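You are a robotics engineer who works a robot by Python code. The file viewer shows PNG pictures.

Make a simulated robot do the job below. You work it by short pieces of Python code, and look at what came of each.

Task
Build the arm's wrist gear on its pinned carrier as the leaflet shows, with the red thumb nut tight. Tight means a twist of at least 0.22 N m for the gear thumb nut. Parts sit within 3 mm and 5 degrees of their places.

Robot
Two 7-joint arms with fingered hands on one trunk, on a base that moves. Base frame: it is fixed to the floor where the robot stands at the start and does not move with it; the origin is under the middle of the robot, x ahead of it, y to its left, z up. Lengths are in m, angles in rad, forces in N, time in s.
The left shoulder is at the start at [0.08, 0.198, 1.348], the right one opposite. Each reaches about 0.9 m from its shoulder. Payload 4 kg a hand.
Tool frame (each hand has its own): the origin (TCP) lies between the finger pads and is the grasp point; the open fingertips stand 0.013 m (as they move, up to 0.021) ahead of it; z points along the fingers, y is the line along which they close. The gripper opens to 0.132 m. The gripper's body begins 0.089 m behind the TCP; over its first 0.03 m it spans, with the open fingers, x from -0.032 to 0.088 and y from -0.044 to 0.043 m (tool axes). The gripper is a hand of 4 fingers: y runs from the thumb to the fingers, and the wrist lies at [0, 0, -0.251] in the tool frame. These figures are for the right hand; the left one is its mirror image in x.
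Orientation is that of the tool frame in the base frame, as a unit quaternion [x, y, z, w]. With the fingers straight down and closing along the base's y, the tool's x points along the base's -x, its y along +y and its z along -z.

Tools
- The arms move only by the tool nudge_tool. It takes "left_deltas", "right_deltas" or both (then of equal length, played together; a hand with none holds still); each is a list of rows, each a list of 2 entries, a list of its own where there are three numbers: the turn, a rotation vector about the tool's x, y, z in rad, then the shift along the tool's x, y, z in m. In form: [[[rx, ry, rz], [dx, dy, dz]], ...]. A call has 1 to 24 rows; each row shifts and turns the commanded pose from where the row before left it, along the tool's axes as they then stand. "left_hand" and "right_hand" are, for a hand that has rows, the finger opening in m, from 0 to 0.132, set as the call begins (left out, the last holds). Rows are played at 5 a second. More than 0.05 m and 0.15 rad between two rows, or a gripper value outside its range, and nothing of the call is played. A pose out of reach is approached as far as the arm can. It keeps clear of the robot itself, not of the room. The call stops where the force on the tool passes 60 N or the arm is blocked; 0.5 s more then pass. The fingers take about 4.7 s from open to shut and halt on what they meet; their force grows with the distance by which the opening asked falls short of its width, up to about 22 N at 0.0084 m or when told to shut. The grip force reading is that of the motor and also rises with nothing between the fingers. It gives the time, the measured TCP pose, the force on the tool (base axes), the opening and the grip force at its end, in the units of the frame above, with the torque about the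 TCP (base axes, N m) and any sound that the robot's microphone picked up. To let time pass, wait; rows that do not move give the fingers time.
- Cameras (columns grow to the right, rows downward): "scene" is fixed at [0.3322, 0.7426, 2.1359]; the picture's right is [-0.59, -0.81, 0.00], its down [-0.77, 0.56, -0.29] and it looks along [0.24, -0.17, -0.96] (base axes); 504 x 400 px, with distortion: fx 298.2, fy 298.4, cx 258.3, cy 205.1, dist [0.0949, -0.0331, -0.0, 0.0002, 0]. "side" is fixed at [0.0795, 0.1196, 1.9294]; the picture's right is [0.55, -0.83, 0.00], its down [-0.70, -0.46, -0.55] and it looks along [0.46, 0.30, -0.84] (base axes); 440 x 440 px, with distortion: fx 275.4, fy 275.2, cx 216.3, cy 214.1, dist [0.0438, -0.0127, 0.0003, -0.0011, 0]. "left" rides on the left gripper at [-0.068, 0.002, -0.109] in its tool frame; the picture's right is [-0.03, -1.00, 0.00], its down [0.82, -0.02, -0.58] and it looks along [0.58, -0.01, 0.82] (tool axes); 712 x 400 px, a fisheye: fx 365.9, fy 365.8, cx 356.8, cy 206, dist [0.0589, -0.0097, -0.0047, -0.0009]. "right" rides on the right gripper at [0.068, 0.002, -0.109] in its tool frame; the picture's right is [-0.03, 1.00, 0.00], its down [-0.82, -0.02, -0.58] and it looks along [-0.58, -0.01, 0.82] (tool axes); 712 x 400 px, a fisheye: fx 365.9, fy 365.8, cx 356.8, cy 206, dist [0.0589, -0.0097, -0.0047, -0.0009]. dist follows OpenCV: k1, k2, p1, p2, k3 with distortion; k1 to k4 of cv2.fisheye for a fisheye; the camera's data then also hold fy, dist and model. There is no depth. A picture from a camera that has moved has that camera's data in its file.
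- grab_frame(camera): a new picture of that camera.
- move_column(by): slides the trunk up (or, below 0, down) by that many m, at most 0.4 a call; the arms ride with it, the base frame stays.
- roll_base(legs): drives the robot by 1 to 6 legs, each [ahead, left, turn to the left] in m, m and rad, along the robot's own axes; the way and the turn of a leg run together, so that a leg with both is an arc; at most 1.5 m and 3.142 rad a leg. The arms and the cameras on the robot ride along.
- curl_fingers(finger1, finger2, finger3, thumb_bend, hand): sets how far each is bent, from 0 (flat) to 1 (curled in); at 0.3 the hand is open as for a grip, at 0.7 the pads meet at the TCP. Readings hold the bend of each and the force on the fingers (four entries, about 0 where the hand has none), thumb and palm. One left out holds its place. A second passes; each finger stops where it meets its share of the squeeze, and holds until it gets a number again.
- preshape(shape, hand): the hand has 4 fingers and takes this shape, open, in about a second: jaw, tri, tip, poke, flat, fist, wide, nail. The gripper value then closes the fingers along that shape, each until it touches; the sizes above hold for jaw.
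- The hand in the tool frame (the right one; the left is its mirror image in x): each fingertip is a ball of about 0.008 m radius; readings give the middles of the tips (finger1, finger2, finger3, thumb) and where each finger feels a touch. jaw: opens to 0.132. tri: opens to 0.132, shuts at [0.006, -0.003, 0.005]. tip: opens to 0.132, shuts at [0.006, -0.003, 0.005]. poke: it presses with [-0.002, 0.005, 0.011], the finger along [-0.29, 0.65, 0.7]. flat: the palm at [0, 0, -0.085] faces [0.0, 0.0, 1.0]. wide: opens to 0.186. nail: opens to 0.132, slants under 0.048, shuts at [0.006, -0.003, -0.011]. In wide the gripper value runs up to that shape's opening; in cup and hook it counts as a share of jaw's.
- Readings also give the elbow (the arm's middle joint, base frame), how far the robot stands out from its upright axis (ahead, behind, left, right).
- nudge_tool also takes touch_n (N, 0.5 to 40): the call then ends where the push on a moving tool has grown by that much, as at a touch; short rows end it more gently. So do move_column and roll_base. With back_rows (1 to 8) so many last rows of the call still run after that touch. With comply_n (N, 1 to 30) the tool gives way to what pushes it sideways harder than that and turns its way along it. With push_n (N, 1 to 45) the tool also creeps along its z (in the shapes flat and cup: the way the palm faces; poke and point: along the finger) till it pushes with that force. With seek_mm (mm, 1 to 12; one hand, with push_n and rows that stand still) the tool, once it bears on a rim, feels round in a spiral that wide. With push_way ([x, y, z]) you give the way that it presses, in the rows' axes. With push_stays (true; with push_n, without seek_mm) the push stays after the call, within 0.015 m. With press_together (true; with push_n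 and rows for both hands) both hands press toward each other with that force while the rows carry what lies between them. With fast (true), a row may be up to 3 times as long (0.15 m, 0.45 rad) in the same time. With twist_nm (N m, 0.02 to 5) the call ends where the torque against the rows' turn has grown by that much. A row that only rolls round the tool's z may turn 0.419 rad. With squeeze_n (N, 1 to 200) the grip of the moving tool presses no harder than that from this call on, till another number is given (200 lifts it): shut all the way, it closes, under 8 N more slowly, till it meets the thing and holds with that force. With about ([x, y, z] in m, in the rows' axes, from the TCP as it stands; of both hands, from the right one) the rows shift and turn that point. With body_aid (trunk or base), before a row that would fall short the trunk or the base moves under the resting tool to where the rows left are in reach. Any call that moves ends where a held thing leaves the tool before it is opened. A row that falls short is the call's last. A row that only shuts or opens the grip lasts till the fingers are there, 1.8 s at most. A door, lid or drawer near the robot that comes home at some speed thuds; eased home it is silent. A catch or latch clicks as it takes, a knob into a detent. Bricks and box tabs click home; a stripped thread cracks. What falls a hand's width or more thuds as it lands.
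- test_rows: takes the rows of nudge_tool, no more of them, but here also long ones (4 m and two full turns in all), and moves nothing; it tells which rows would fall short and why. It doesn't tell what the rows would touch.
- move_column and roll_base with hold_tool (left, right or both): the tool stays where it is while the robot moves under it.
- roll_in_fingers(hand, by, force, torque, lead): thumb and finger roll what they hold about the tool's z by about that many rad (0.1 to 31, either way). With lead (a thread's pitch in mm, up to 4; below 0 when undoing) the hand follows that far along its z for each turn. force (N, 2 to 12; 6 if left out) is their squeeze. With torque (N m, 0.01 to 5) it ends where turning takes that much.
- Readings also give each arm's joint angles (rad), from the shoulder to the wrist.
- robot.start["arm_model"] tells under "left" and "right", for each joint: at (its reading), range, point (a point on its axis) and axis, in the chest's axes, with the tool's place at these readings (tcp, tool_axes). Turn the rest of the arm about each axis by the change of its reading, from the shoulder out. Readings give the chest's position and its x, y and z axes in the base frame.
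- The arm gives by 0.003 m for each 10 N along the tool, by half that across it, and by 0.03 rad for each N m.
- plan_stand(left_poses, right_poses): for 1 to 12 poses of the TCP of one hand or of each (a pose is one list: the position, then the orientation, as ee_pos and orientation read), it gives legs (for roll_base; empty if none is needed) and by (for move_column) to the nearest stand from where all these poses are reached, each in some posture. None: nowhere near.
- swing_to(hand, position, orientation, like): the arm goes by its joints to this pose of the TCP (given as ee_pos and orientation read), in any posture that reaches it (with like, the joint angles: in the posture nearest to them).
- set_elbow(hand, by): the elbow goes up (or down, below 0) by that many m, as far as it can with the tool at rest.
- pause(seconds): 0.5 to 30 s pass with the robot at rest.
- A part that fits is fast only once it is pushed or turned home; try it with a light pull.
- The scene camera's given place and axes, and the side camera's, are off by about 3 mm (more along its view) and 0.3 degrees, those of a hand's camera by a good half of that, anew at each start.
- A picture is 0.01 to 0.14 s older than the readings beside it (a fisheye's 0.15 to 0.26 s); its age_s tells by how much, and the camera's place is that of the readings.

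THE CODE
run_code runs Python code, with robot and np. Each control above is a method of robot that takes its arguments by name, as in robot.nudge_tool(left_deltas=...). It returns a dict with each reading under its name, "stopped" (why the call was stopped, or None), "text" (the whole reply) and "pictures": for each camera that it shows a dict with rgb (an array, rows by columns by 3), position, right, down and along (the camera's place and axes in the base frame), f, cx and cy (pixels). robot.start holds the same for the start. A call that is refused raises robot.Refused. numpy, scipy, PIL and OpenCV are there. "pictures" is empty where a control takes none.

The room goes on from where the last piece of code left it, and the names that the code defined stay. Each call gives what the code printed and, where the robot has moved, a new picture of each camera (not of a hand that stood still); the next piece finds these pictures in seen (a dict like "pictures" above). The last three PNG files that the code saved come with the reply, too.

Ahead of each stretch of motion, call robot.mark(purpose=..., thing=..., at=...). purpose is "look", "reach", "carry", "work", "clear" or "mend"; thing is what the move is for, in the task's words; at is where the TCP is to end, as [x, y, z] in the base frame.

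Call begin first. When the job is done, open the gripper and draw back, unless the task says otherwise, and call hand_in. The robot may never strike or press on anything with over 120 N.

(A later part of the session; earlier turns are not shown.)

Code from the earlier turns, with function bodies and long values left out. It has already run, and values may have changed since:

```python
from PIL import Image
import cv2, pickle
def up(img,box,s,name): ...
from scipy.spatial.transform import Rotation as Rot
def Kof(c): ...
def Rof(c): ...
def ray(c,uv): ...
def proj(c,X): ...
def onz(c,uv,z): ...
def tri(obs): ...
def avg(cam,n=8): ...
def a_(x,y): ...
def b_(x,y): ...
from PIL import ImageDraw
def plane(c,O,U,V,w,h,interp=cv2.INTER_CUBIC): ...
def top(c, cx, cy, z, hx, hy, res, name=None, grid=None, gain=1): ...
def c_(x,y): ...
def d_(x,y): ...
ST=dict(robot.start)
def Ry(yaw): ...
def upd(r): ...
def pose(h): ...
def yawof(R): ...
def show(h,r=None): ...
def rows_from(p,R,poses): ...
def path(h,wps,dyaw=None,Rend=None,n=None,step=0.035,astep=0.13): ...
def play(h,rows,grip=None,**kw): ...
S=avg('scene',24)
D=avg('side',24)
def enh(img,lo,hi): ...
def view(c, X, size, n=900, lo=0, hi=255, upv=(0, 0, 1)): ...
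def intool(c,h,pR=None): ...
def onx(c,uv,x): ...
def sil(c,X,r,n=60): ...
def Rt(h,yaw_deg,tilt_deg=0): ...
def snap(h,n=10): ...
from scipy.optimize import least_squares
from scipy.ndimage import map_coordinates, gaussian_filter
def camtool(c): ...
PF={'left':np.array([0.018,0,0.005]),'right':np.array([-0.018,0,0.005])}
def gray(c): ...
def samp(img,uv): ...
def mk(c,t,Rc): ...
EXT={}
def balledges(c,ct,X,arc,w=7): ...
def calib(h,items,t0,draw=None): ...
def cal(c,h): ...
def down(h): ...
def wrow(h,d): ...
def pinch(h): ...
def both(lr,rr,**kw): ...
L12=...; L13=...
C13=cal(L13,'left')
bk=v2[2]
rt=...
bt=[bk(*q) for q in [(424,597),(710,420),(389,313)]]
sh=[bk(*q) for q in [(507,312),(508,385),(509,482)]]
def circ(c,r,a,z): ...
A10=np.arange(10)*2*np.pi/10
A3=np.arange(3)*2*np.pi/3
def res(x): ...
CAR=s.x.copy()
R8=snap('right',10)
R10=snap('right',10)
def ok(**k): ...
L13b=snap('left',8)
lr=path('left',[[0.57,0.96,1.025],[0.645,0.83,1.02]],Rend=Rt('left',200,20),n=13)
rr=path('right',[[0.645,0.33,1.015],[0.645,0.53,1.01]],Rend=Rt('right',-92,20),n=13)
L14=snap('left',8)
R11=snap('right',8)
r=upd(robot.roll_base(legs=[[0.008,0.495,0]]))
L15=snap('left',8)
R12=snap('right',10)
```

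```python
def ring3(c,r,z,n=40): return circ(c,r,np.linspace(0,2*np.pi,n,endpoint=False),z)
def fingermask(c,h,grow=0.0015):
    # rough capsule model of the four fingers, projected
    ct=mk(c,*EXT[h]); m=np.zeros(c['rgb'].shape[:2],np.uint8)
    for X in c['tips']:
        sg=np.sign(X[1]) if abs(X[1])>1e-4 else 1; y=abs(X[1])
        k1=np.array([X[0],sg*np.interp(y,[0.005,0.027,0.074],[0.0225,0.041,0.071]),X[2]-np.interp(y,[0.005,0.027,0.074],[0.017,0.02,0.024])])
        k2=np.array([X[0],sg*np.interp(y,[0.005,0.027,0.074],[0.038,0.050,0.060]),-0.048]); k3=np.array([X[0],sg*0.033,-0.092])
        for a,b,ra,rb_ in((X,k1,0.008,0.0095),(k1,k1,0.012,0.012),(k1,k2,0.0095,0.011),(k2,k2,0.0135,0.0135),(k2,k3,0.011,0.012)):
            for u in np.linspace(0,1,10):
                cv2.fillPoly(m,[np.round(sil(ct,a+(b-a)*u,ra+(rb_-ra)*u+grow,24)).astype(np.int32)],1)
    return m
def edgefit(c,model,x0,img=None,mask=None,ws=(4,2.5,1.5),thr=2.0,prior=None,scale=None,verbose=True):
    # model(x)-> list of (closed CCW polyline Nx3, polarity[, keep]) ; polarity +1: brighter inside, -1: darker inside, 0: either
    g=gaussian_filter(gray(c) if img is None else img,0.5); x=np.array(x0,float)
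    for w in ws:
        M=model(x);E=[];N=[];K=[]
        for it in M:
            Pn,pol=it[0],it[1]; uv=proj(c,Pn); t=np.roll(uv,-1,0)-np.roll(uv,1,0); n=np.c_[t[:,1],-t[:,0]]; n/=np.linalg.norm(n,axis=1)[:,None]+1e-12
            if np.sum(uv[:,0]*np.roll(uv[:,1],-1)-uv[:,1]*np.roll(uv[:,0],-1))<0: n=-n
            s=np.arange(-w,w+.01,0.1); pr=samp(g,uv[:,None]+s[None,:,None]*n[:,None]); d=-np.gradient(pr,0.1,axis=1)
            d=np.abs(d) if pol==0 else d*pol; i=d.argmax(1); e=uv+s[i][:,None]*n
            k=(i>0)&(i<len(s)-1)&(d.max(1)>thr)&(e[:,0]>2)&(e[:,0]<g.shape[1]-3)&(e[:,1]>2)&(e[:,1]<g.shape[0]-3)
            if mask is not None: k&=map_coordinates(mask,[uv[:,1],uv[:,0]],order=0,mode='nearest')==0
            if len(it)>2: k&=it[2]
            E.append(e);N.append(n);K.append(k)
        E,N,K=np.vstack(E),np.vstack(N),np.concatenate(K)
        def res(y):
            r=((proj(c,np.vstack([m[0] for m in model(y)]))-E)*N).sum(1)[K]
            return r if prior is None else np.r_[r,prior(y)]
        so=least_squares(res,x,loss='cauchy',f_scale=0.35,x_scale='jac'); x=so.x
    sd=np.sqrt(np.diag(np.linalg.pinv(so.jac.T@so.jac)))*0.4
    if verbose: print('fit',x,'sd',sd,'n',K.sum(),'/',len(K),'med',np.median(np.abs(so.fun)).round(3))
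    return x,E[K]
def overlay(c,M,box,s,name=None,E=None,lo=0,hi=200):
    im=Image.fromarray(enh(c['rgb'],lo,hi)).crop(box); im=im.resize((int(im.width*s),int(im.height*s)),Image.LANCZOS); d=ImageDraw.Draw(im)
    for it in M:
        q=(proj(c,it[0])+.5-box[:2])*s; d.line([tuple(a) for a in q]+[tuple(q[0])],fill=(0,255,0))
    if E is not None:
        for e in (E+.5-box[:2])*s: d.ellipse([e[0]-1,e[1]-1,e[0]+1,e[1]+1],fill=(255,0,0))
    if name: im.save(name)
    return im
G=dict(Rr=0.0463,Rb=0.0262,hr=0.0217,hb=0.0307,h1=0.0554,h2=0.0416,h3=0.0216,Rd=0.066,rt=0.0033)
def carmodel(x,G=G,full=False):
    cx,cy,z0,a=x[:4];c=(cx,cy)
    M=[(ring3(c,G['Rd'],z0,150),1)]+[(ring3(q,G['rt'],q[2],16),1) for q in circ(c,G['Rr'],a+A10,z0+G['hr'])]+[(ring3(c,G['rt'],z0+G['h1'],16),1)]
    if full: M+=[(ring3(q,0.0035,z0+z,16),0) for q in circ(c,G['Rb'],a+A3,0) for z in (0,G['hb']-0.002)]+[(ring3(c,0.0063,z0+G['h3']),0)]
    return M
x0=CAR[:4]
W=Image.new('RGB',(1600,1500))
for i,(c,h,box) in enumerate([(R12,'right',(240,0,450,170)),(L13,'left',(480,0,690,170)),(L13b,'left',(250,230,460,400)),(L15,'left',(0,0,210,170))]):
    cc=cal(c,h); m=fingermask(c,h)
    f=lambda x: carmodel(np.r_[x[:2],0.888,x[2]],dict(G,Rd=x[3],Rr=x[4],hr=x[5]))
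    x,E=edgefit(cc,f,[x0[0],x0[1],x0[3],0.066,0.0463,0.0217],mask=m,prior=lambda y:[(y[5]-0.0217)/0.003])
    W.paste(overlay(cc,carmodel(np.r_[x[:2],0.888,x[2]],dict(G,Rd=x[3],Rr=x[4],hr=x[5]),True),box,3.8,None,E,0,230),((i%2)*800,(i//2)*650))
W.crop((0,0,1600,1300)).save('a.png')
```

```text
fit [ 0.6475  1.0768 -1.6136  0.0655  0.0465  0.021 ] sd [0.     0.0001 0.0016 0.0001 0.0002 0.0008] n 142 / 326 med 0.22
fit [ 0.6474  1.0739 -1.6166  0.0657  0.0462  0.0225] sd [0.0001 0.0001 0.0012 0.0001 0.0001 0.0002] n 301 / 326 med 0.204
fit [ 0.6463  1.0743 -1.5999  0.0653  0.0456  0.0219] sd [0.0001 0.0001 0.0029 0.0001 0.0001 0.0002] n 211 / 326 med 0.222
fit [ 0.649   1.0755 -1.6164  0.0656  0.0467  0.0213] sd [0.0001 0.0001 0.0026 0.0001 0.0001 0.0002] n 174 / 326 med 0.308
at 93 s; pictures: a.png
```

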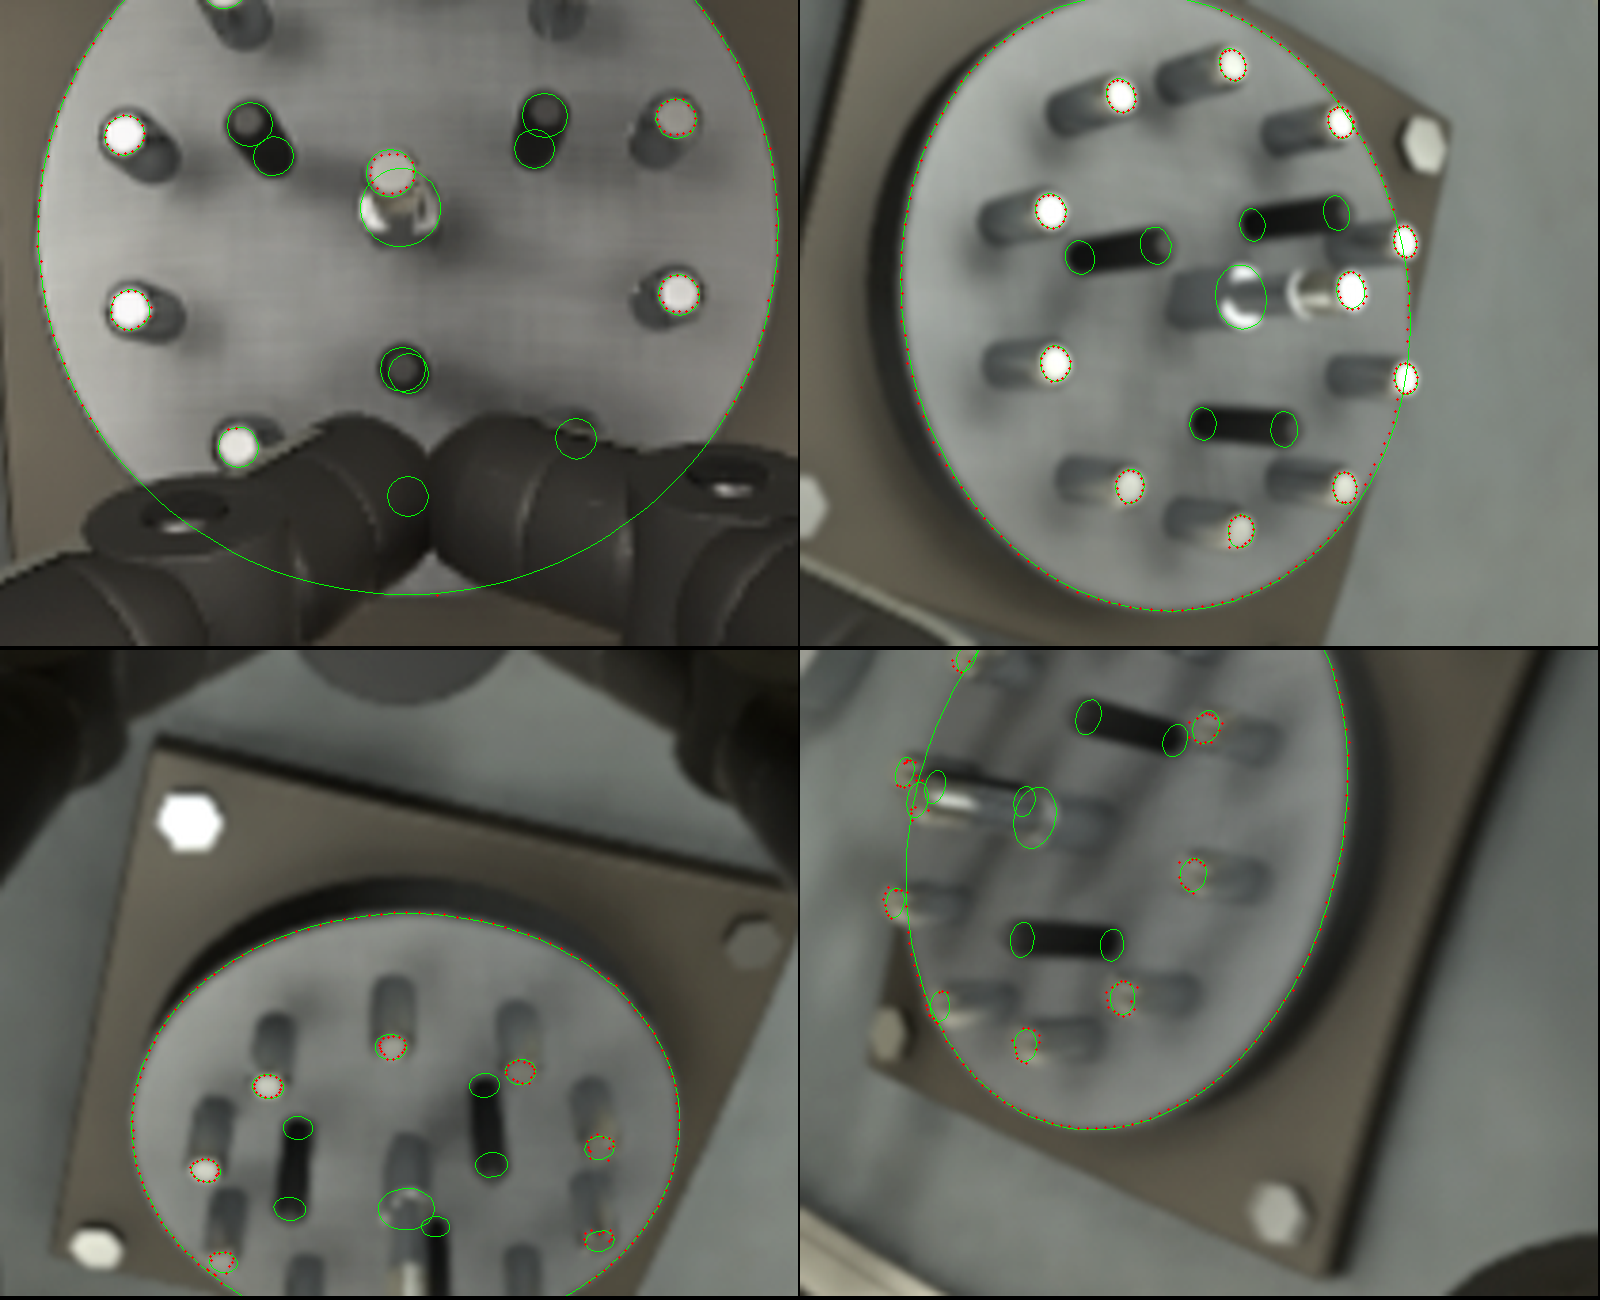

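```python
G.update(Rd=0.0653,Rr=0.0461,Rb=0.026,rt=0.0031)
def dshape(c,a,rb,fl,z,n=48):
    t=np.linspace(0,2*np.pi,n,endpoint=False); r=np.where(np.cos(t)*rb>fl,fl/np.maximum(np.cos(t),1e-6),rb)
    return np.c_[c[0]+r*np.cos(t+a),c[1]+r*np.sin(t+a),np.full(n,z)]
def cammodel(x,ecc,Ro=0.0127,rb=0.0069,fl=0.0043,pol=1):
    bx,by,z,a=x[:4]
    return [(ring3((bx+ecc*np.cos(a),by+ecc*np.sin(a)),Ro,z,60),pol),(dshape((bx,by),a,rb,fl,z),-pol)]
def yellow(c): r_=c['rgb'].astype(float); return r_[...,0]
f=lambda x: cammodel([x[0],x[1],0.8705,x[2]],x[3],x[4],x[5],x[6])
x,E=edgefit(cal(R8,'right'),f,[0.946,0.001,np.radians(-18.5),0.002,0.0127,0.0069,0.0043],img=yellow(R8))
im1=overlay(cal(R8,'right'),f(x),(305,165,405,265),7,None,E); CD=x[3:].copy()
def camfit(c,h,a0,sgn,img=None,pol=1,dz=0.0003):
    p,R=c['pose']; T=c['tips']; pc=p+R.apply((T[1]+T[2])/2*[1,1,0]+[0,0,0.005]); z=pc[2]+dz
    f=lambda x: cammodel([x[0],x[1],z,x[2]],sgn*CD[0],x[3],CD[2],CD[3],pol)
    x,E=edgefit(cal(c,h),f,[pc[0]-sgn*0.002*np.cos(a0),pc[1]-sgn*0.002*np.sin(a0),a0,CD[1]],img=img,mask=fingermask(c,h,0.0005),thr=1.0)
    return np.array([x[0],x[1],z]),x[2],f(x),E
for c in (R10,R11,R12):
    b,a,M,E=camfit(c,'right',yawof(c['pose'][1]),1,yellow(c)); p,R=c['pose']
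    print('bore in tool',R.inv().apply(b-p),'flat-yaw',np.degrees(a-yawof(R)))
BT=R.inv().apply(b-p); BA=a-yawof(R)
im2=overlay(cal(R12,'right'),M,(305,165,405,265),7,None,E)
W=Image.new('RGB',(1400,700));W.paste(im1,(0,0));W.paste(im2,(700,0));W.save('b.png')
Rg=Rt('right',-92.5-np.degrees(BA),20); tgt=np.array([0.6475,1.0765,0.960])-Rg.apply(BT)
rows=path('right',[tgt+[0,-0.012,0.012],tgt],Rend=Rg,n=7); ok(right_deltas=rows+[[[0,0,0],Rg.inv().apply([0,0,-0.055]).tolist()]])
r=play('right',rows); show('right',r); print(tgt)
R13=snap('right',10); L16=snap('left',8)
up(enh(R13['rgb'],0,180),(178,60,534,330),4,'a.png')
```

```text
fit [ 0.9465  0.0007 -0.3591  0.0019  0.0128  0.007   0.0045] sd [0.0001 0.     0.0211 0.0001 0.     0.     0.0001] n 107 / 108 med 0.155
fit [ 0.9456  0.0011 -0.3623  0.0126] sd [0.     0.     0.0231 0.    ] n 92 / 108 med 0.286
bore in tool [-0.016  -0.0004  0.0054] flat-yaw -2.650180238438233
fit [ 0.6453  0.5158 -1.6865  0.0127] sd [0.0001 0.     0.029  0.    ] n 85 / 108 med 0.285
bore in tool [-0.0161 -0.0003  0.0054] flat-yaw -4.721597455244639
fit [ 0.6497  1.004  -1.7524  0.0122] sd [0.0001 0.0001 0.0517 0.0001] n 75 / 108 med 0.441
bore in tool [-0.0157 -0.0005  0.0055] flat-yaw -8.009034205916242
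t 97.0 stop None right p [0.6451 1.0862 0.9706] yaw -84.6 z [-0.0382  0.3412 -0.9392]
  F [-0.4, 0.0, 0.7] T [0.0, -0.02, -0.01] w 0.0072 gf 3.1 ff [0.0, 3.0, 2.7, 0.0, 0.1, 0.0]
  tips [[0.018, 0.0075, 0.0047], [-0.0179, 0.0193, 0.0048], [-0.0183, -0.0191, 0.0049], [0.0185, -0.006, 0.0048]] bend [0.71, 0.63, 0.63, 0.71]
  q [-0.466, 0.19, 0.853, 0.892, 2.67, 2.246, 2.808] elbow [0.3851, 0.864, 1.1346] chest [0.1357, 0.9758, 1.3507]
  | left_touch: [-, [0.0184, 0.0126, 0.0057], [0.0193, -0.0131, 0.0063], -]
  | right_touch: [-, [-0.0188, 0.0119, 0.0055], [-0.0191, -0.0129, 0.0055], -]
  | right joints allow a turn about the tool's z of: [0.175, -5.934]
[0.6467 1.0893 0.9706]
at 98 s; pictures: scene, right, side, b.png, a.png
```

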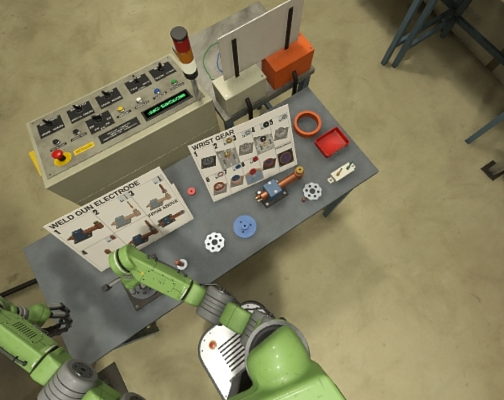

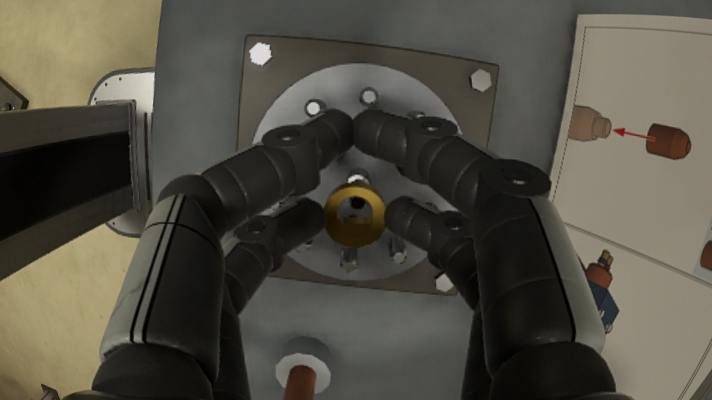

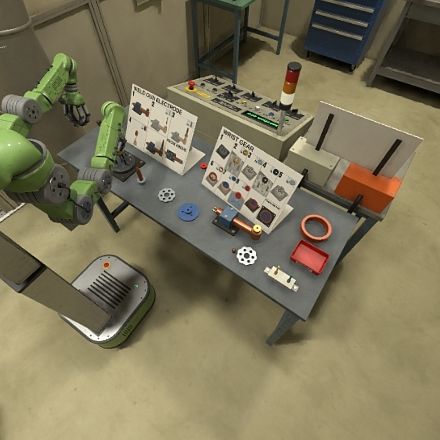

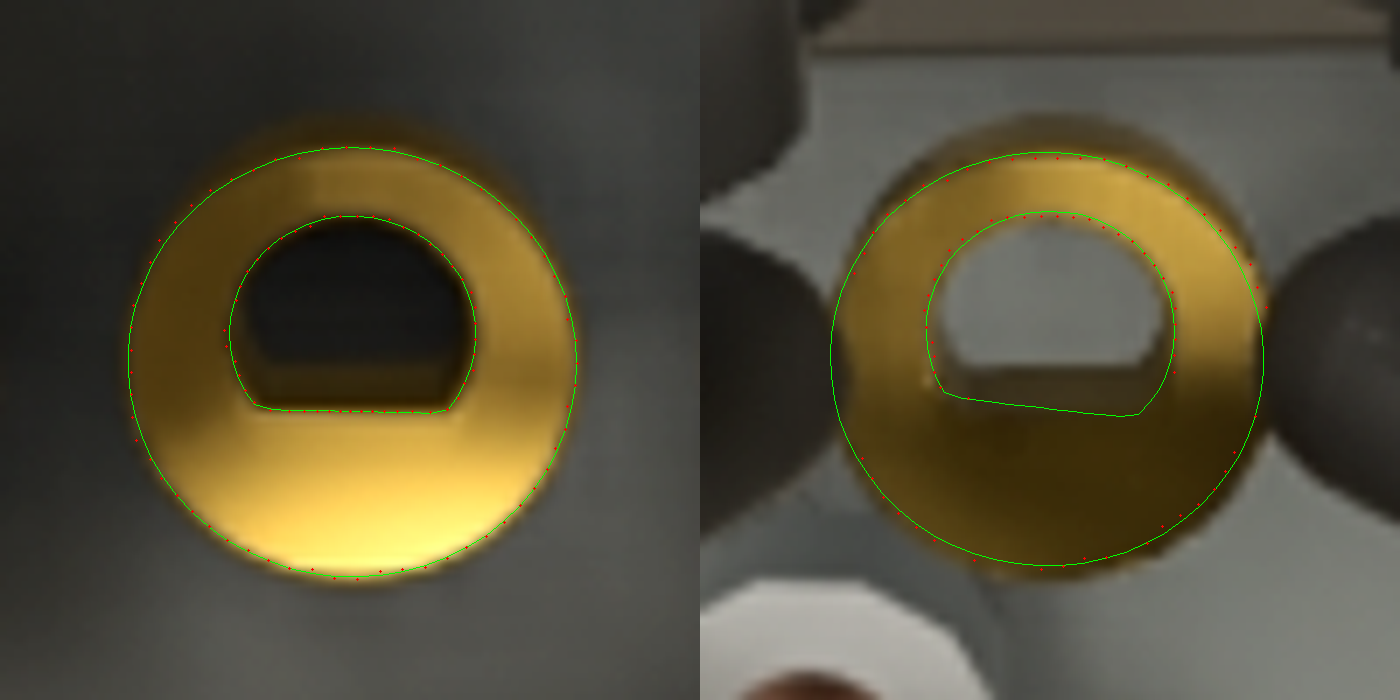

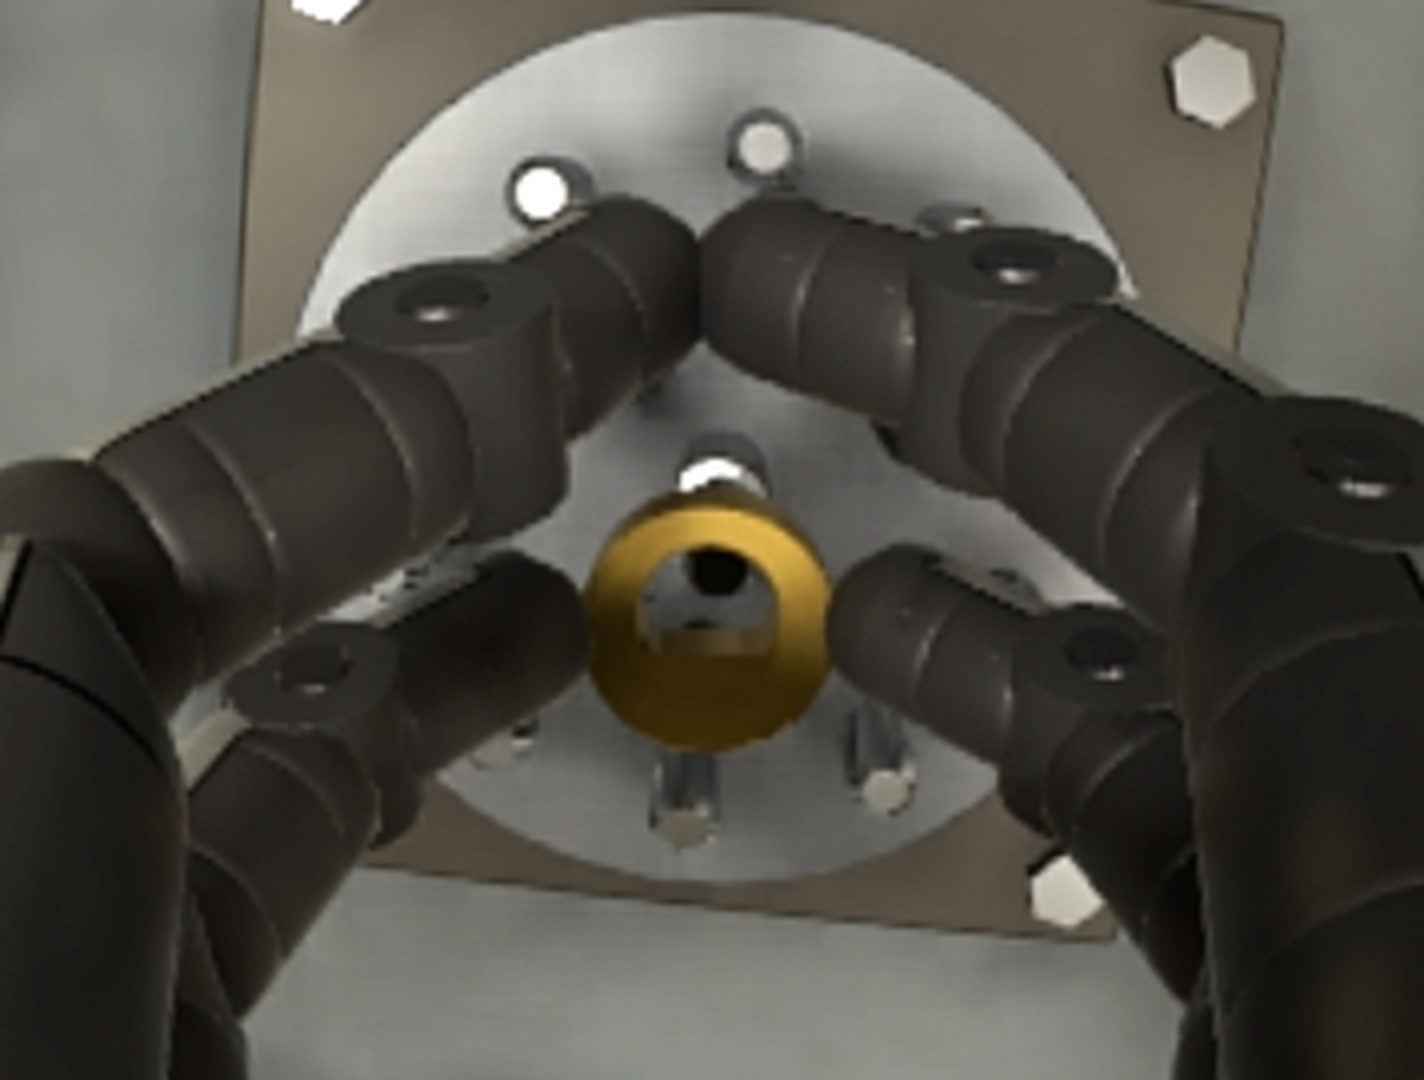

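```python
def square(c,a,hs,z,n=30):
    u=np.linspace(-1,1,n,endpoint=False); q=np.vstack([np.c_[np.ones(n),u],np.c_[-u,np.ones(n)],np.c_[-np.ones(n),-u],np.c_[u,-np.ones(n)]])*hs
    q=q@np.array([[np.cos(a),np.sin(a)],[-np.sin(a),np.cos(a)]]); return np.c_[q+c,np.full(4*n,z)]
def polymask(c,m,polys):
    m=m.copy()
    for q in polys: cv2.fillPoly(m,[np.round(proj(c,q)).astype(np.int32)],1)
    return m
c=R13;cc=cal(c,'right');p,R=c['pose'];pc=p+R.apply(PF['right'])
m=polymask(cc,fingermask(c,'right'),[ring3(pc,0.016,pc[2]-0.003)])
f=lambda x: carmodel(x[:4],dict(G,Rd=x[6]))+[(square(x[:2],x[3],x[4],x[2]-x[5]),0)]
x,E=edgefit(cc,f,[0.6475,1.076,0.8885,-1.614,0.08,0.015,0.0653],mask=m,prior=lambda y:[(y[5]-0.018)/0.003],ws=(5,3,2,1.5))
overlay(cc,f(x),(220,20,520,310),4,'a.png',E,0,200); print(np.degrees(x[3]))
def flatangle(c,h,b,a,z,img):
    cc=cal(c,h); t=np.linspace(-0.0035,0.0035,15); s=np.linspace(0.003,0.006,61); u=np.array([np.cos(a),np.sin(a),0]);v=np.array([-u[1],u[0],0])
    X=np.r_[b[:2],z]+t[:,None,None]*v+s[None,:,None]*u; pr=samp(gaussian_filter(img,0.6),proj(cc,X).reshape(15,61,2)); d=np.abs(np.gradient(pr,axis=1))**3
    e=(d*s).sum(1)/d.sum(1); k=np.polyfit(t,e,1); return np.degrees(a-k[0]-yawof(c['pose'][1])),k[1]
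BT=np.array([-0.0161,-0.0003,0.0054])
for c_ in (R8,R10,R11,R12,R13):
    p,R=c_['pose'];b=p+R.apply(BT);a=yawof(R)-0.02
    print(flatangle(c_,'right',b,a,b[2],yellow(c_)),flatangle(c_,'right',b,a,b[2]-0.008,c_['rgb'][...,2].astype(float)))
print('bore',b)
top(cc,b[0],b[1],b[2],0.02,0.02,0.00005,'b.png',0.005,1.6)
```

```text
fit [ 0.6478  1.0738  0.8862 -1.6126  0.0844  0.0229  0.0663] sd [0.0001 0.0002 0.0006 0.0021 0.0005 0.0011 0.0002] n 78 / 446 med 0.455
-92.39436047261066
(np.float64(-1.9100198267797228), np.float64(0.00425969589801846)) (np.float64(-0.3340091625984298), np.float64(0.0052874207353585945))
(np.float64(-2.544594040613872), np.float64(0.004394461028420165)) (np.float64(-1.1389897082854694), np.float64(0.004047036064779321))
(np.float64(-0.8911274787833221), np.float64(0.004180523247926533)) (np.float64(1.3974416853807923), np.float64(0.005319265548259786))
(np.float64(-4.193554879674278), np.float64(0.004381292983710037)) (np.float64(-0.9701455054297091), np.float64(0.003998267423623229))
(np.float64(1.176270188424977), np.float64(0.004303969824661846)) (np.float64(-5.329248474010408), np.float64(0.0035528267825442683))
bore [0.646 1.073 0.96 ]
at 98 s; pictures: a.png, b.png
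```

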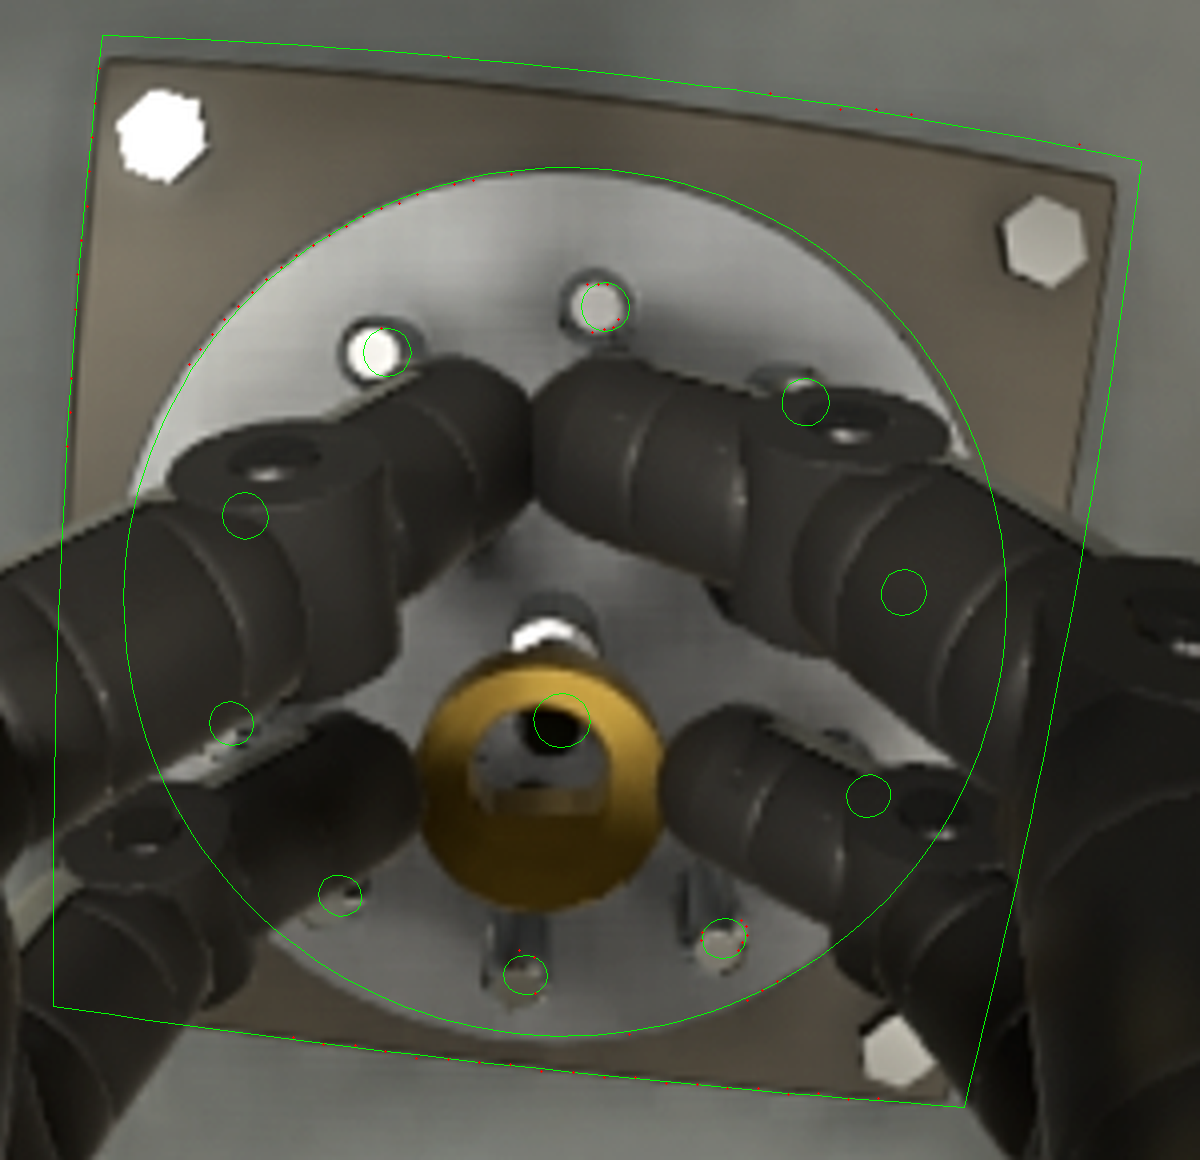

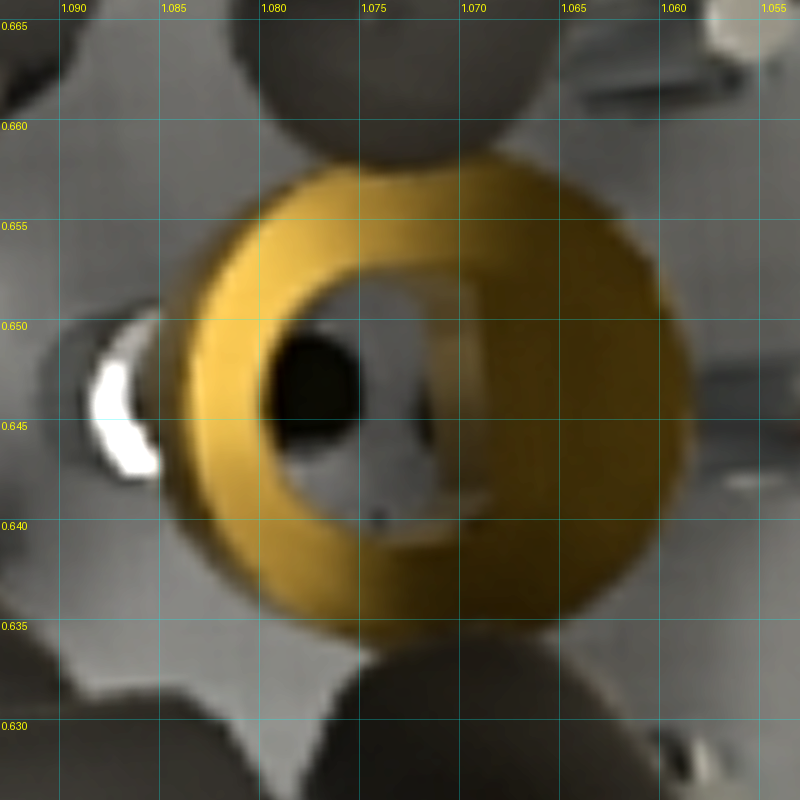

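```python
G.update(Bs=0.0975,hB=-0.014,hs=0.081,hP=-0.018)
def feat(x,key,G=G):
    cx,cy,z0,a=x[:4];k,i=key
    if k=='r': return circ((cx,cy),G['Rr'],a+A10[i],z0+G['hr'])[0]
    if k=='b': return circ((cx,cy),G['Rb'],a+A3[i],z0+G['hb'])[0]
    if k=='B': return circ((cx,cy),G['Bs'],a+np.pi/4+i*np.pi/2,z0+G['hB'])[0]
    if k=='s': return np.array([cx,cy,z0+G['h1']])
o13={('B',2):(259.8,53.5),('B',1):(480.8,79.8),('B',0):(443.8,282.5),('r',6):(313,107.3),('r',5):(369.3,96),('r',0):(350.3,265.8),('r',1):(400,257.3),('s',0):(357.8,201.3)}
oL={('r',i):rt[i] for i in range(10)};oL.update({('b',i):bt[i] for i in range(3)});oL[('s',0)]=sh[0];oL[('B',2)]=bk(294,179);oL[('B',1)]=bk(1092,428);oL[('B',0)]=(478.3,132.8)
def res(y):
    Gy=dict(G,Bs=y[8],hB=y[9],h1=y[10],hb=y[11],Rr=0.046,hr=0.022)
    return np.concatenate([proj(cc,feat(y[:4],k,Gy))[0]-v for k,v in o13.items()]+[proj(C13,feat(y[4:8],k,Gy))[0]-v for k,v in oL.items()])
so=least_squares(res,np.r_[CAR[:4],CAR[:4],0.0975,-0.014,0.0554,0.031],x_scale=0.01); print(so.x,so.fun[:16],np.sqrt(np.mean(so.fun**2)))
G.update(Bs=so.x[8],hB=so.x[9],h1=so.x[10],hb=so.x[11],Rr=0.046,hr=0.022)
xa=so.x[:4]
f=lambda x: carmodel(x[:4],dict(G,Rd=x[6]))+[(square(x[:2],x[3],x[4],x[2]+x[5]),-1)]
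x,E=edgefit(cc,f,np.r_[xa,0.081,-0.018,0.0653],mask=m,prior=lambda y:[(y[5]+0.018)/0.003],ws=(3,2,1.5))
overlay(cc,f(x),(220,20,520,310),4,'a.png',E,0,200); print(np.degrees(x[3]))
```

```text
[ 0.6467  1.0738  0.8903 -1.6114  0.6475  1.0735  0.8891 -1.6161  0.0945 -0.0131  0.0551  0.0309] [ 1.0099  0.0038  0.5051 -0.2348  1.4854 -0.7083  0.1943  0.3674 -0.4477 -0.0579 -1.365   0.4028 -0.5413 -0.3765 -0.2442  0.3682] 0.4126786612688841
fit [ 0.6463  1.0735  0.8904 -1.6138  0.0799 -0.0191  0.0651] sd [0.0001 0.0001 0.0003 0.0012 0.0002 0.0005 0.0001] n 194 / 446 med 0.256
-92.46198034397067
at 98 s; pictures: a.png
```

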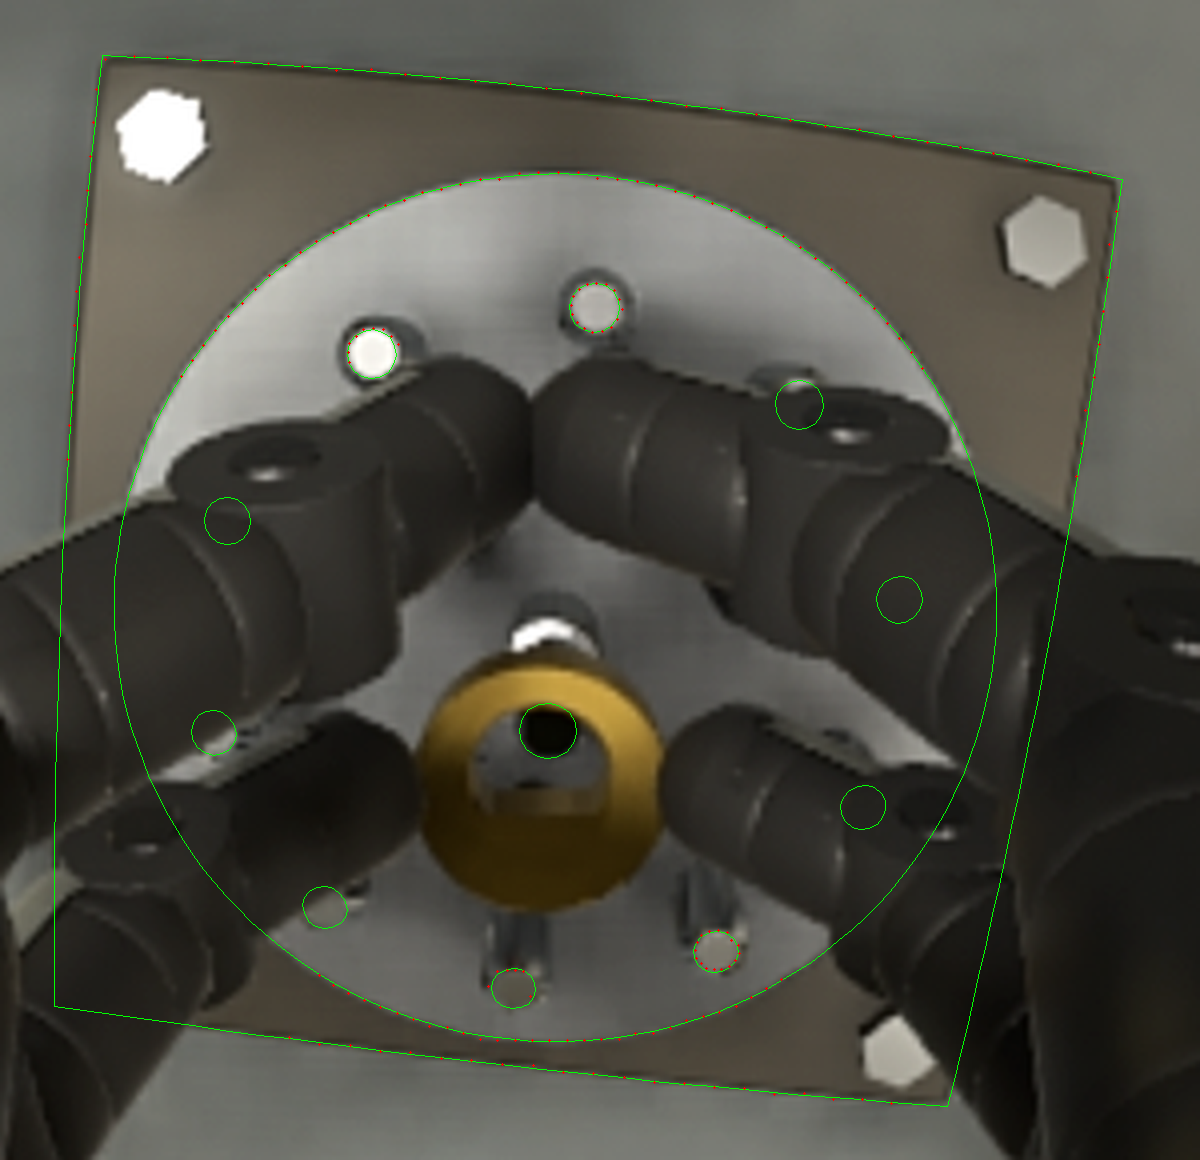

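```python
G.update(hs=0.0799,hP=-0.0191,Rd=0.0651); CAR=x[:4].copy()
def carfull(x): return carmodel(x[:4])+[(square(x[:2],x[3],G['hs'],x[2]+G['hP']),-1)]
def carfit(c,h,extra=[],x0=None,name=None,model=carfull,box=(180,0,540,330),s=3.4):
    cc=cal(c,h); m=polymask(cc,fingermask(c,h),extra); x0=CAR if x0 is None else x0; best=None
    for d in [(0,0),(0.002,0),(-0.002,0),(0,0.002),(0,-0.002),(.002,.002),(-.002,-.002),(.002,-.002),(-.002,.002)]:
        x,E=edgefit(cc,model,x0+np.r_[d,0,0],mask=m,ws=(5,3,2,1.5),verbose=False)
        if best is None or len(E)>len(best[1]): best=(x,E)
    x,E=edgefit(cc,model,best[0],mask=m,ws=(2,1.5))
    if name: overlay(cc,model(x),box,s,name,E,0,200)
    return x
def relmove(h,pt_tool,steps):
    # steps: list of (world shift of the tool point, yaw change deg), cumulative
    p,R=pose(h); b=p+R.apply(pt_tool); poses=[]
    for d,a in steps:
        R2=Rot.from_euler('z',np.radians(a))*R; poses.append((b+np.array(d)-R2.apply(pt_tool),R2))
    return rows_from(p,R,poses)
p,R=pose('right'); b=p+R.apply(BT); d=np.r_[CAR[:2]-b[:2],CAR[2]+G['h3']+0.008+0.004-b[2]]; da=-92.5+1.7-np.degrees(yawof(R)); print(d,da)
rows=relmove('right',BT,[(d*[min(1,3*u),min(1,3*u),u],da*min(1,1.6*u)) for u in (0.08,0.22,0.4,0.6,0.78,0.92,1)]); ok(right_deltas=rows+[wrow('right',[0,0,-0.026])])
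robot.mark(purpose='carry',thing='brass eccentric cam',at=(p+d+[0,0,-0.026]).tolist())
r=play('right',rows,touch_n=3); show('right',r)
R14=snap('right',10); p,R=R14['pose']; pc=p+R.apply(PF['right'])
x=carfit(R14,'right',[ring3(pc,0.016,pc[2]-0.003)],name='a.png'); b=p+R.apply(BT); print('bore',b,'err',x[:3]-b,np.degrees(x[3]-yawof(R)))
up(enh(R14['rgb'],0,160),(280,150,430,280),8,'b.png')
```

```text
[ 0.0003  0.0005 -0.036 ] -6.214404951810565
t 102.7 stop None right p [0.6476 1.0879 0.9346] yaw -90.4 z [-0.0055  0.3467 -0.938 ]
  F [0.1, 0.2, -0.7] T [-0.03, -0.01, 0.05] w 0.0072 gf 3.1 ff [0.0, 2.9, 2.9, 0.1, 0.0, 0.0]
  tips [[0.018, 0.0075, 0.0047], [-0.0179, 0.0193, 0.0048], [-0.0183, -0.0191, 0.0049], [0.0185, -0.006, 0.0048]] bend [0.71, 0.63, 0.63, 0.71]
  q [-0.473, 0.173, 0.763, 0.939, 2.738, 2.103, 2.978] elbow [0.3764, 0.8589, 1.1138] chest [0.1356, 0.9758, 1.3507]
  | left_touch: [-, [0.0179, 0.0134, 0.0067], [0.0188, -0.0128, 0.0057], -]
  | right_touch: [-, [-0.0194, 0.0132, 0.0056], [-0.0183, -0.0128, 0.0063], -]
  | right joints allow a turn about the tool's z of: [0.0, -5.934]
fit [ 0.6472  1.074   0.8901 -1.6135] sd [0.     0.     0.0001 0.0011] n 214 / 446 med 0.282
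bore [0.6471 1.0747 0.924 ] err [ 0.     -0.0007 -0.0339] -2.0384052612895047
at 103 s; pictures: scene, right, side, a.png, b.png
```

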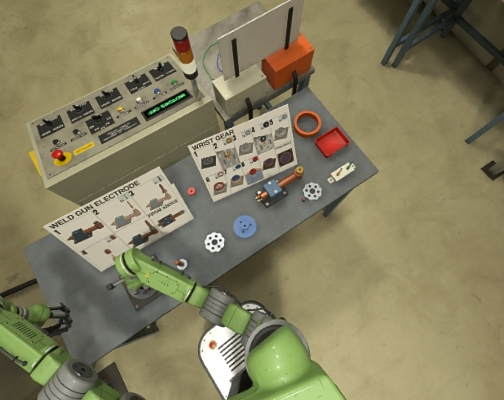

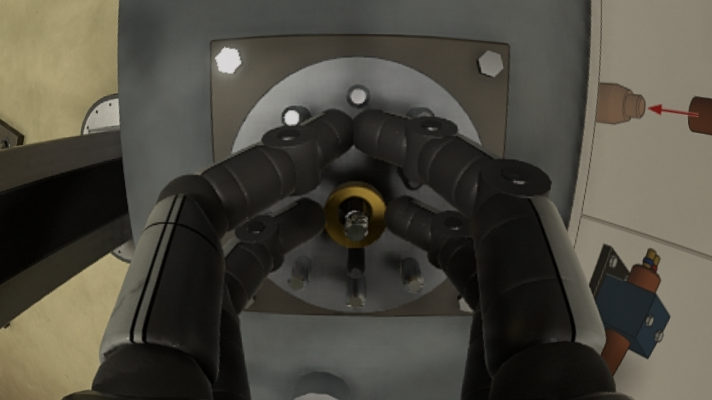

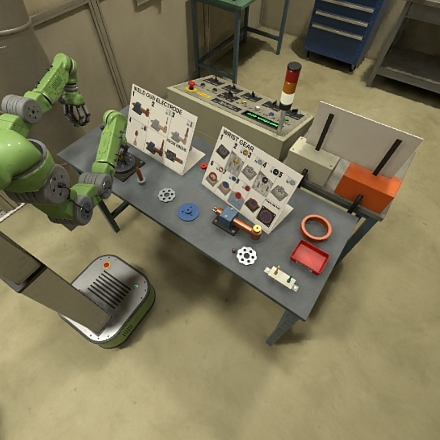

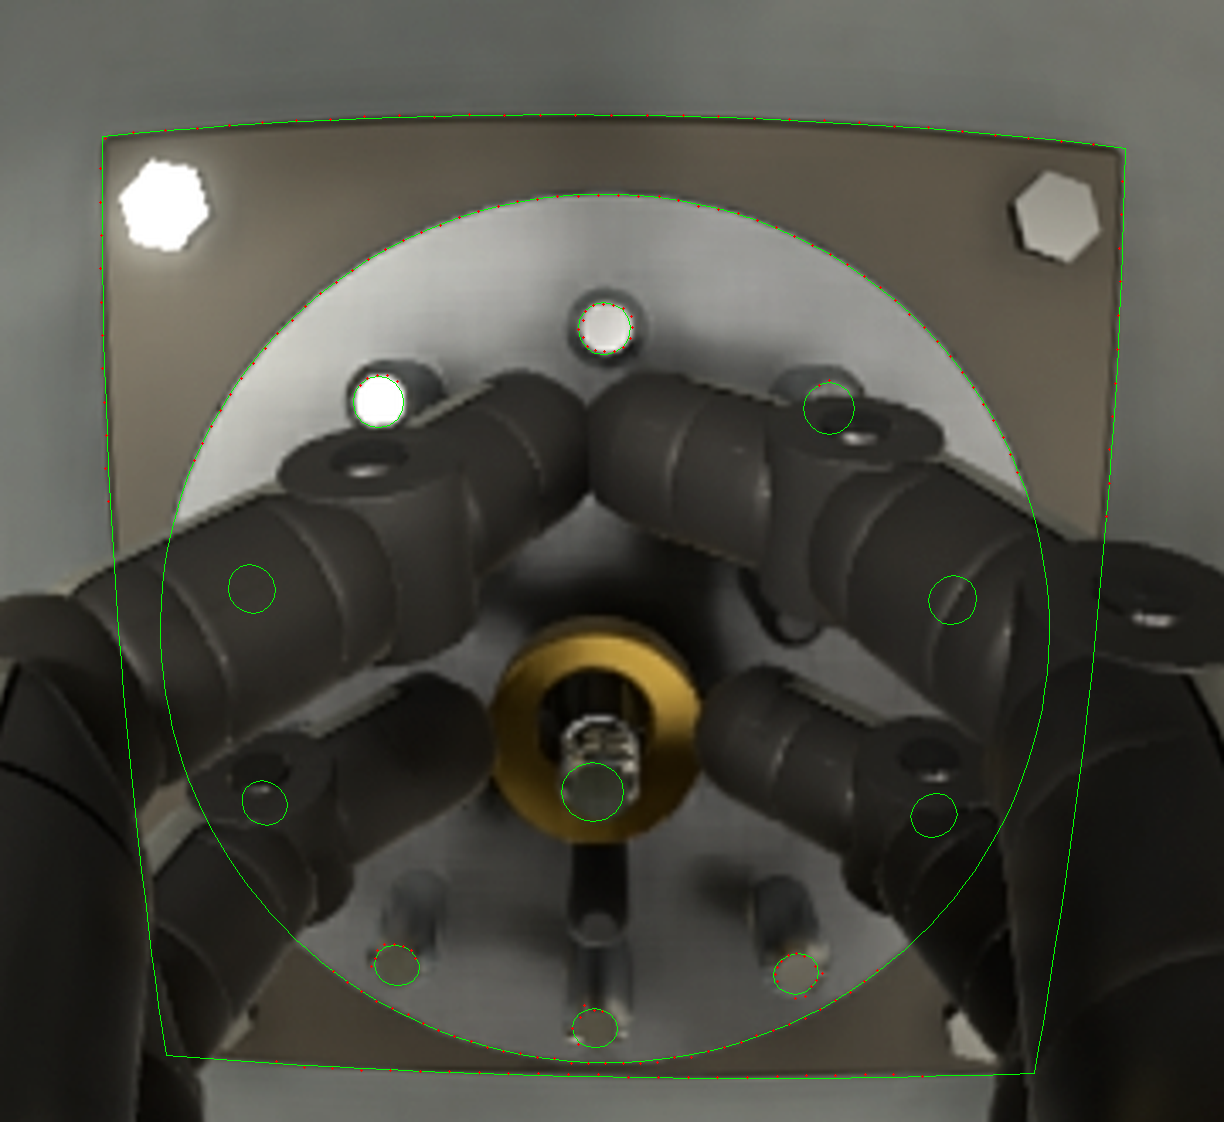

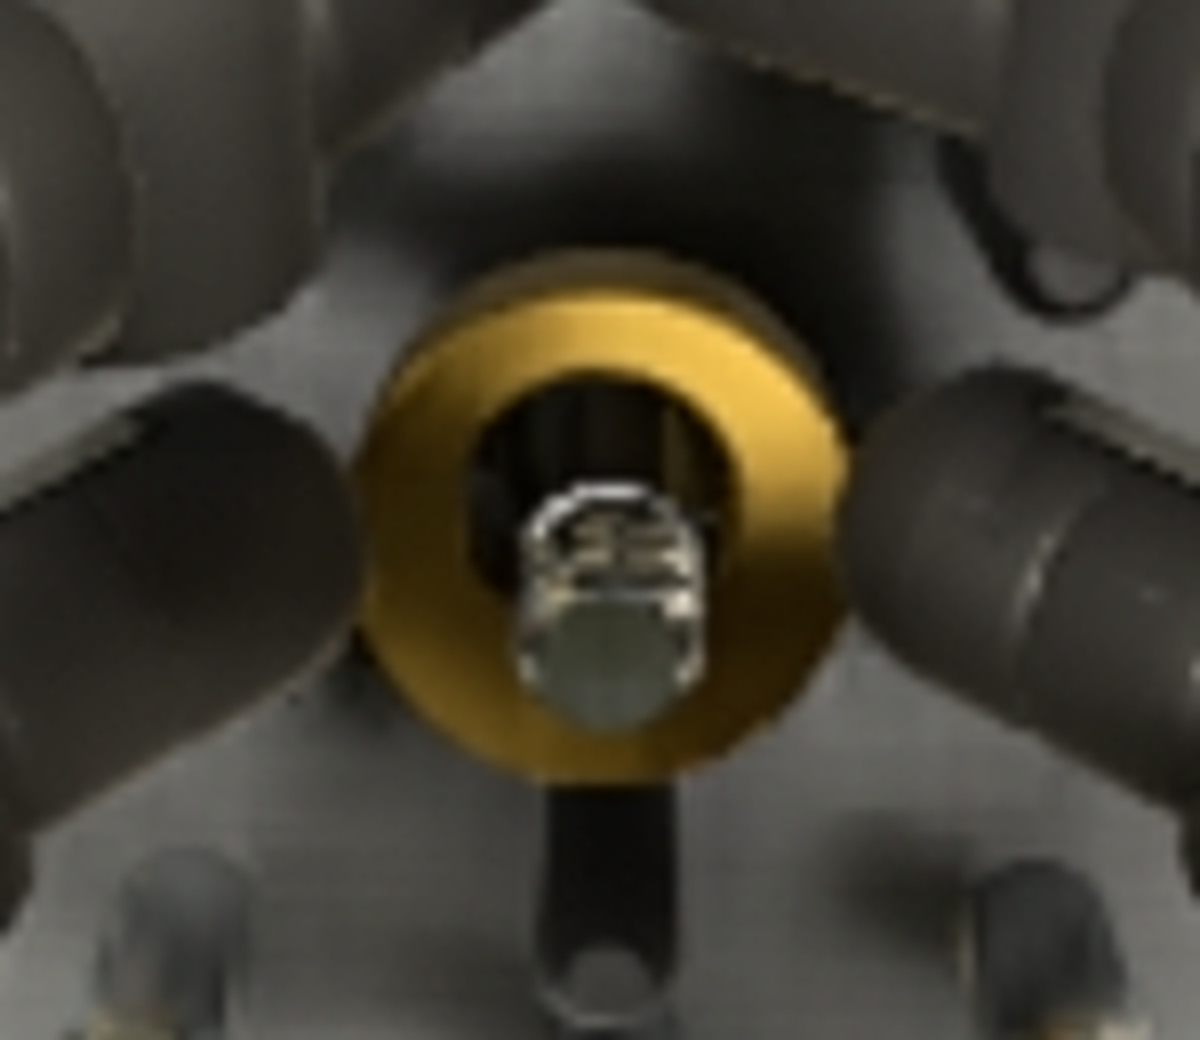

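```python
zs=[0.001,0.0025,0.004,0.0055,0.007,0.009,0.012,0.015,0.018,0.021,0.023,0.0245,0.0255]
rows=relmove('right',BT,[([0.0003,-0.0005,-z],0) for z in zs]); ok(right_deltas=rows)
r=play('right',rows,touch_n=2); show('right',r)
R15=snap('right',10); p,R=R15['pose']; pc=p+R.apply(PF['right'])
x=carfit(R15,'right',[ring3(pc,0.016,pc[2]-0.003)],name='a.png'); b=p+R.apply(BT); print('bore',b,'err',x[:3]-b,np.degrees(x[3]-yawof(R)))
up(enh(R15['rgb'],0,160),(280,150,430,280),8,'b.png')
```

```text
t 108.8 stop stopped in row 13 (right hand): the force on the tool changed by as much as was asked; the commanded pose now lies on the row's line, as far along as the tool got right p [0.6487 1.0888 0.9124] yaw -90.4 z [-0.0069  0.3454 -0.9384]
  F [-0.9, 0.3, -0.1] T [-0.02, 0.0, -0.01] w 0.0071 gf 2.7 ff [0.1, 3.3, 4.0, 0.0, 0.0, 0.0]
  tips [[0.018, 0.0075, 0.0047], [-0.0179, 0.0193, 0.0048], [-0.0183, -0.0191, 0.0049], [0.0185, -0.006, 0.0048]] bend [0.71, 0.63, 0.63, 0.71]
  q [-0.471, 0.187, 0.707, 0.929, 2.779, 2.028, 3.002] elbow [0.3763, 0.8606, 1.1081] chest [0.1355, 0.9757, 1.3507]
  | left_touch: [-, [0.018, 0.012, 0.0054], [0.0197, -0.013, 0.0064], -]
  | right_touch: [-, [-0.019, 0.0134, 0.0061], [-0.0192, -0.0131, 0.0054], -]
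  | right joints allow a turn about the tool's z of: [0.0, -5.934]
  | stopped in row 13 (right hand): the force on the tool changed by as much as was asked; the commanded pose now lies on the row's line, as far along as the tool got
fit [ 0.6472  1.0748  0.8906 -1.6122] sd [0.     0.     0.0001 0.0011] n 218 / 446 med 0.295
bore [0.6482 1.0756 0.9018] err [-0.001  -0.0008 -0.0111] -1.9802168219552558
at 109 s; pictures: scene, right, side, a.png, b.png
```

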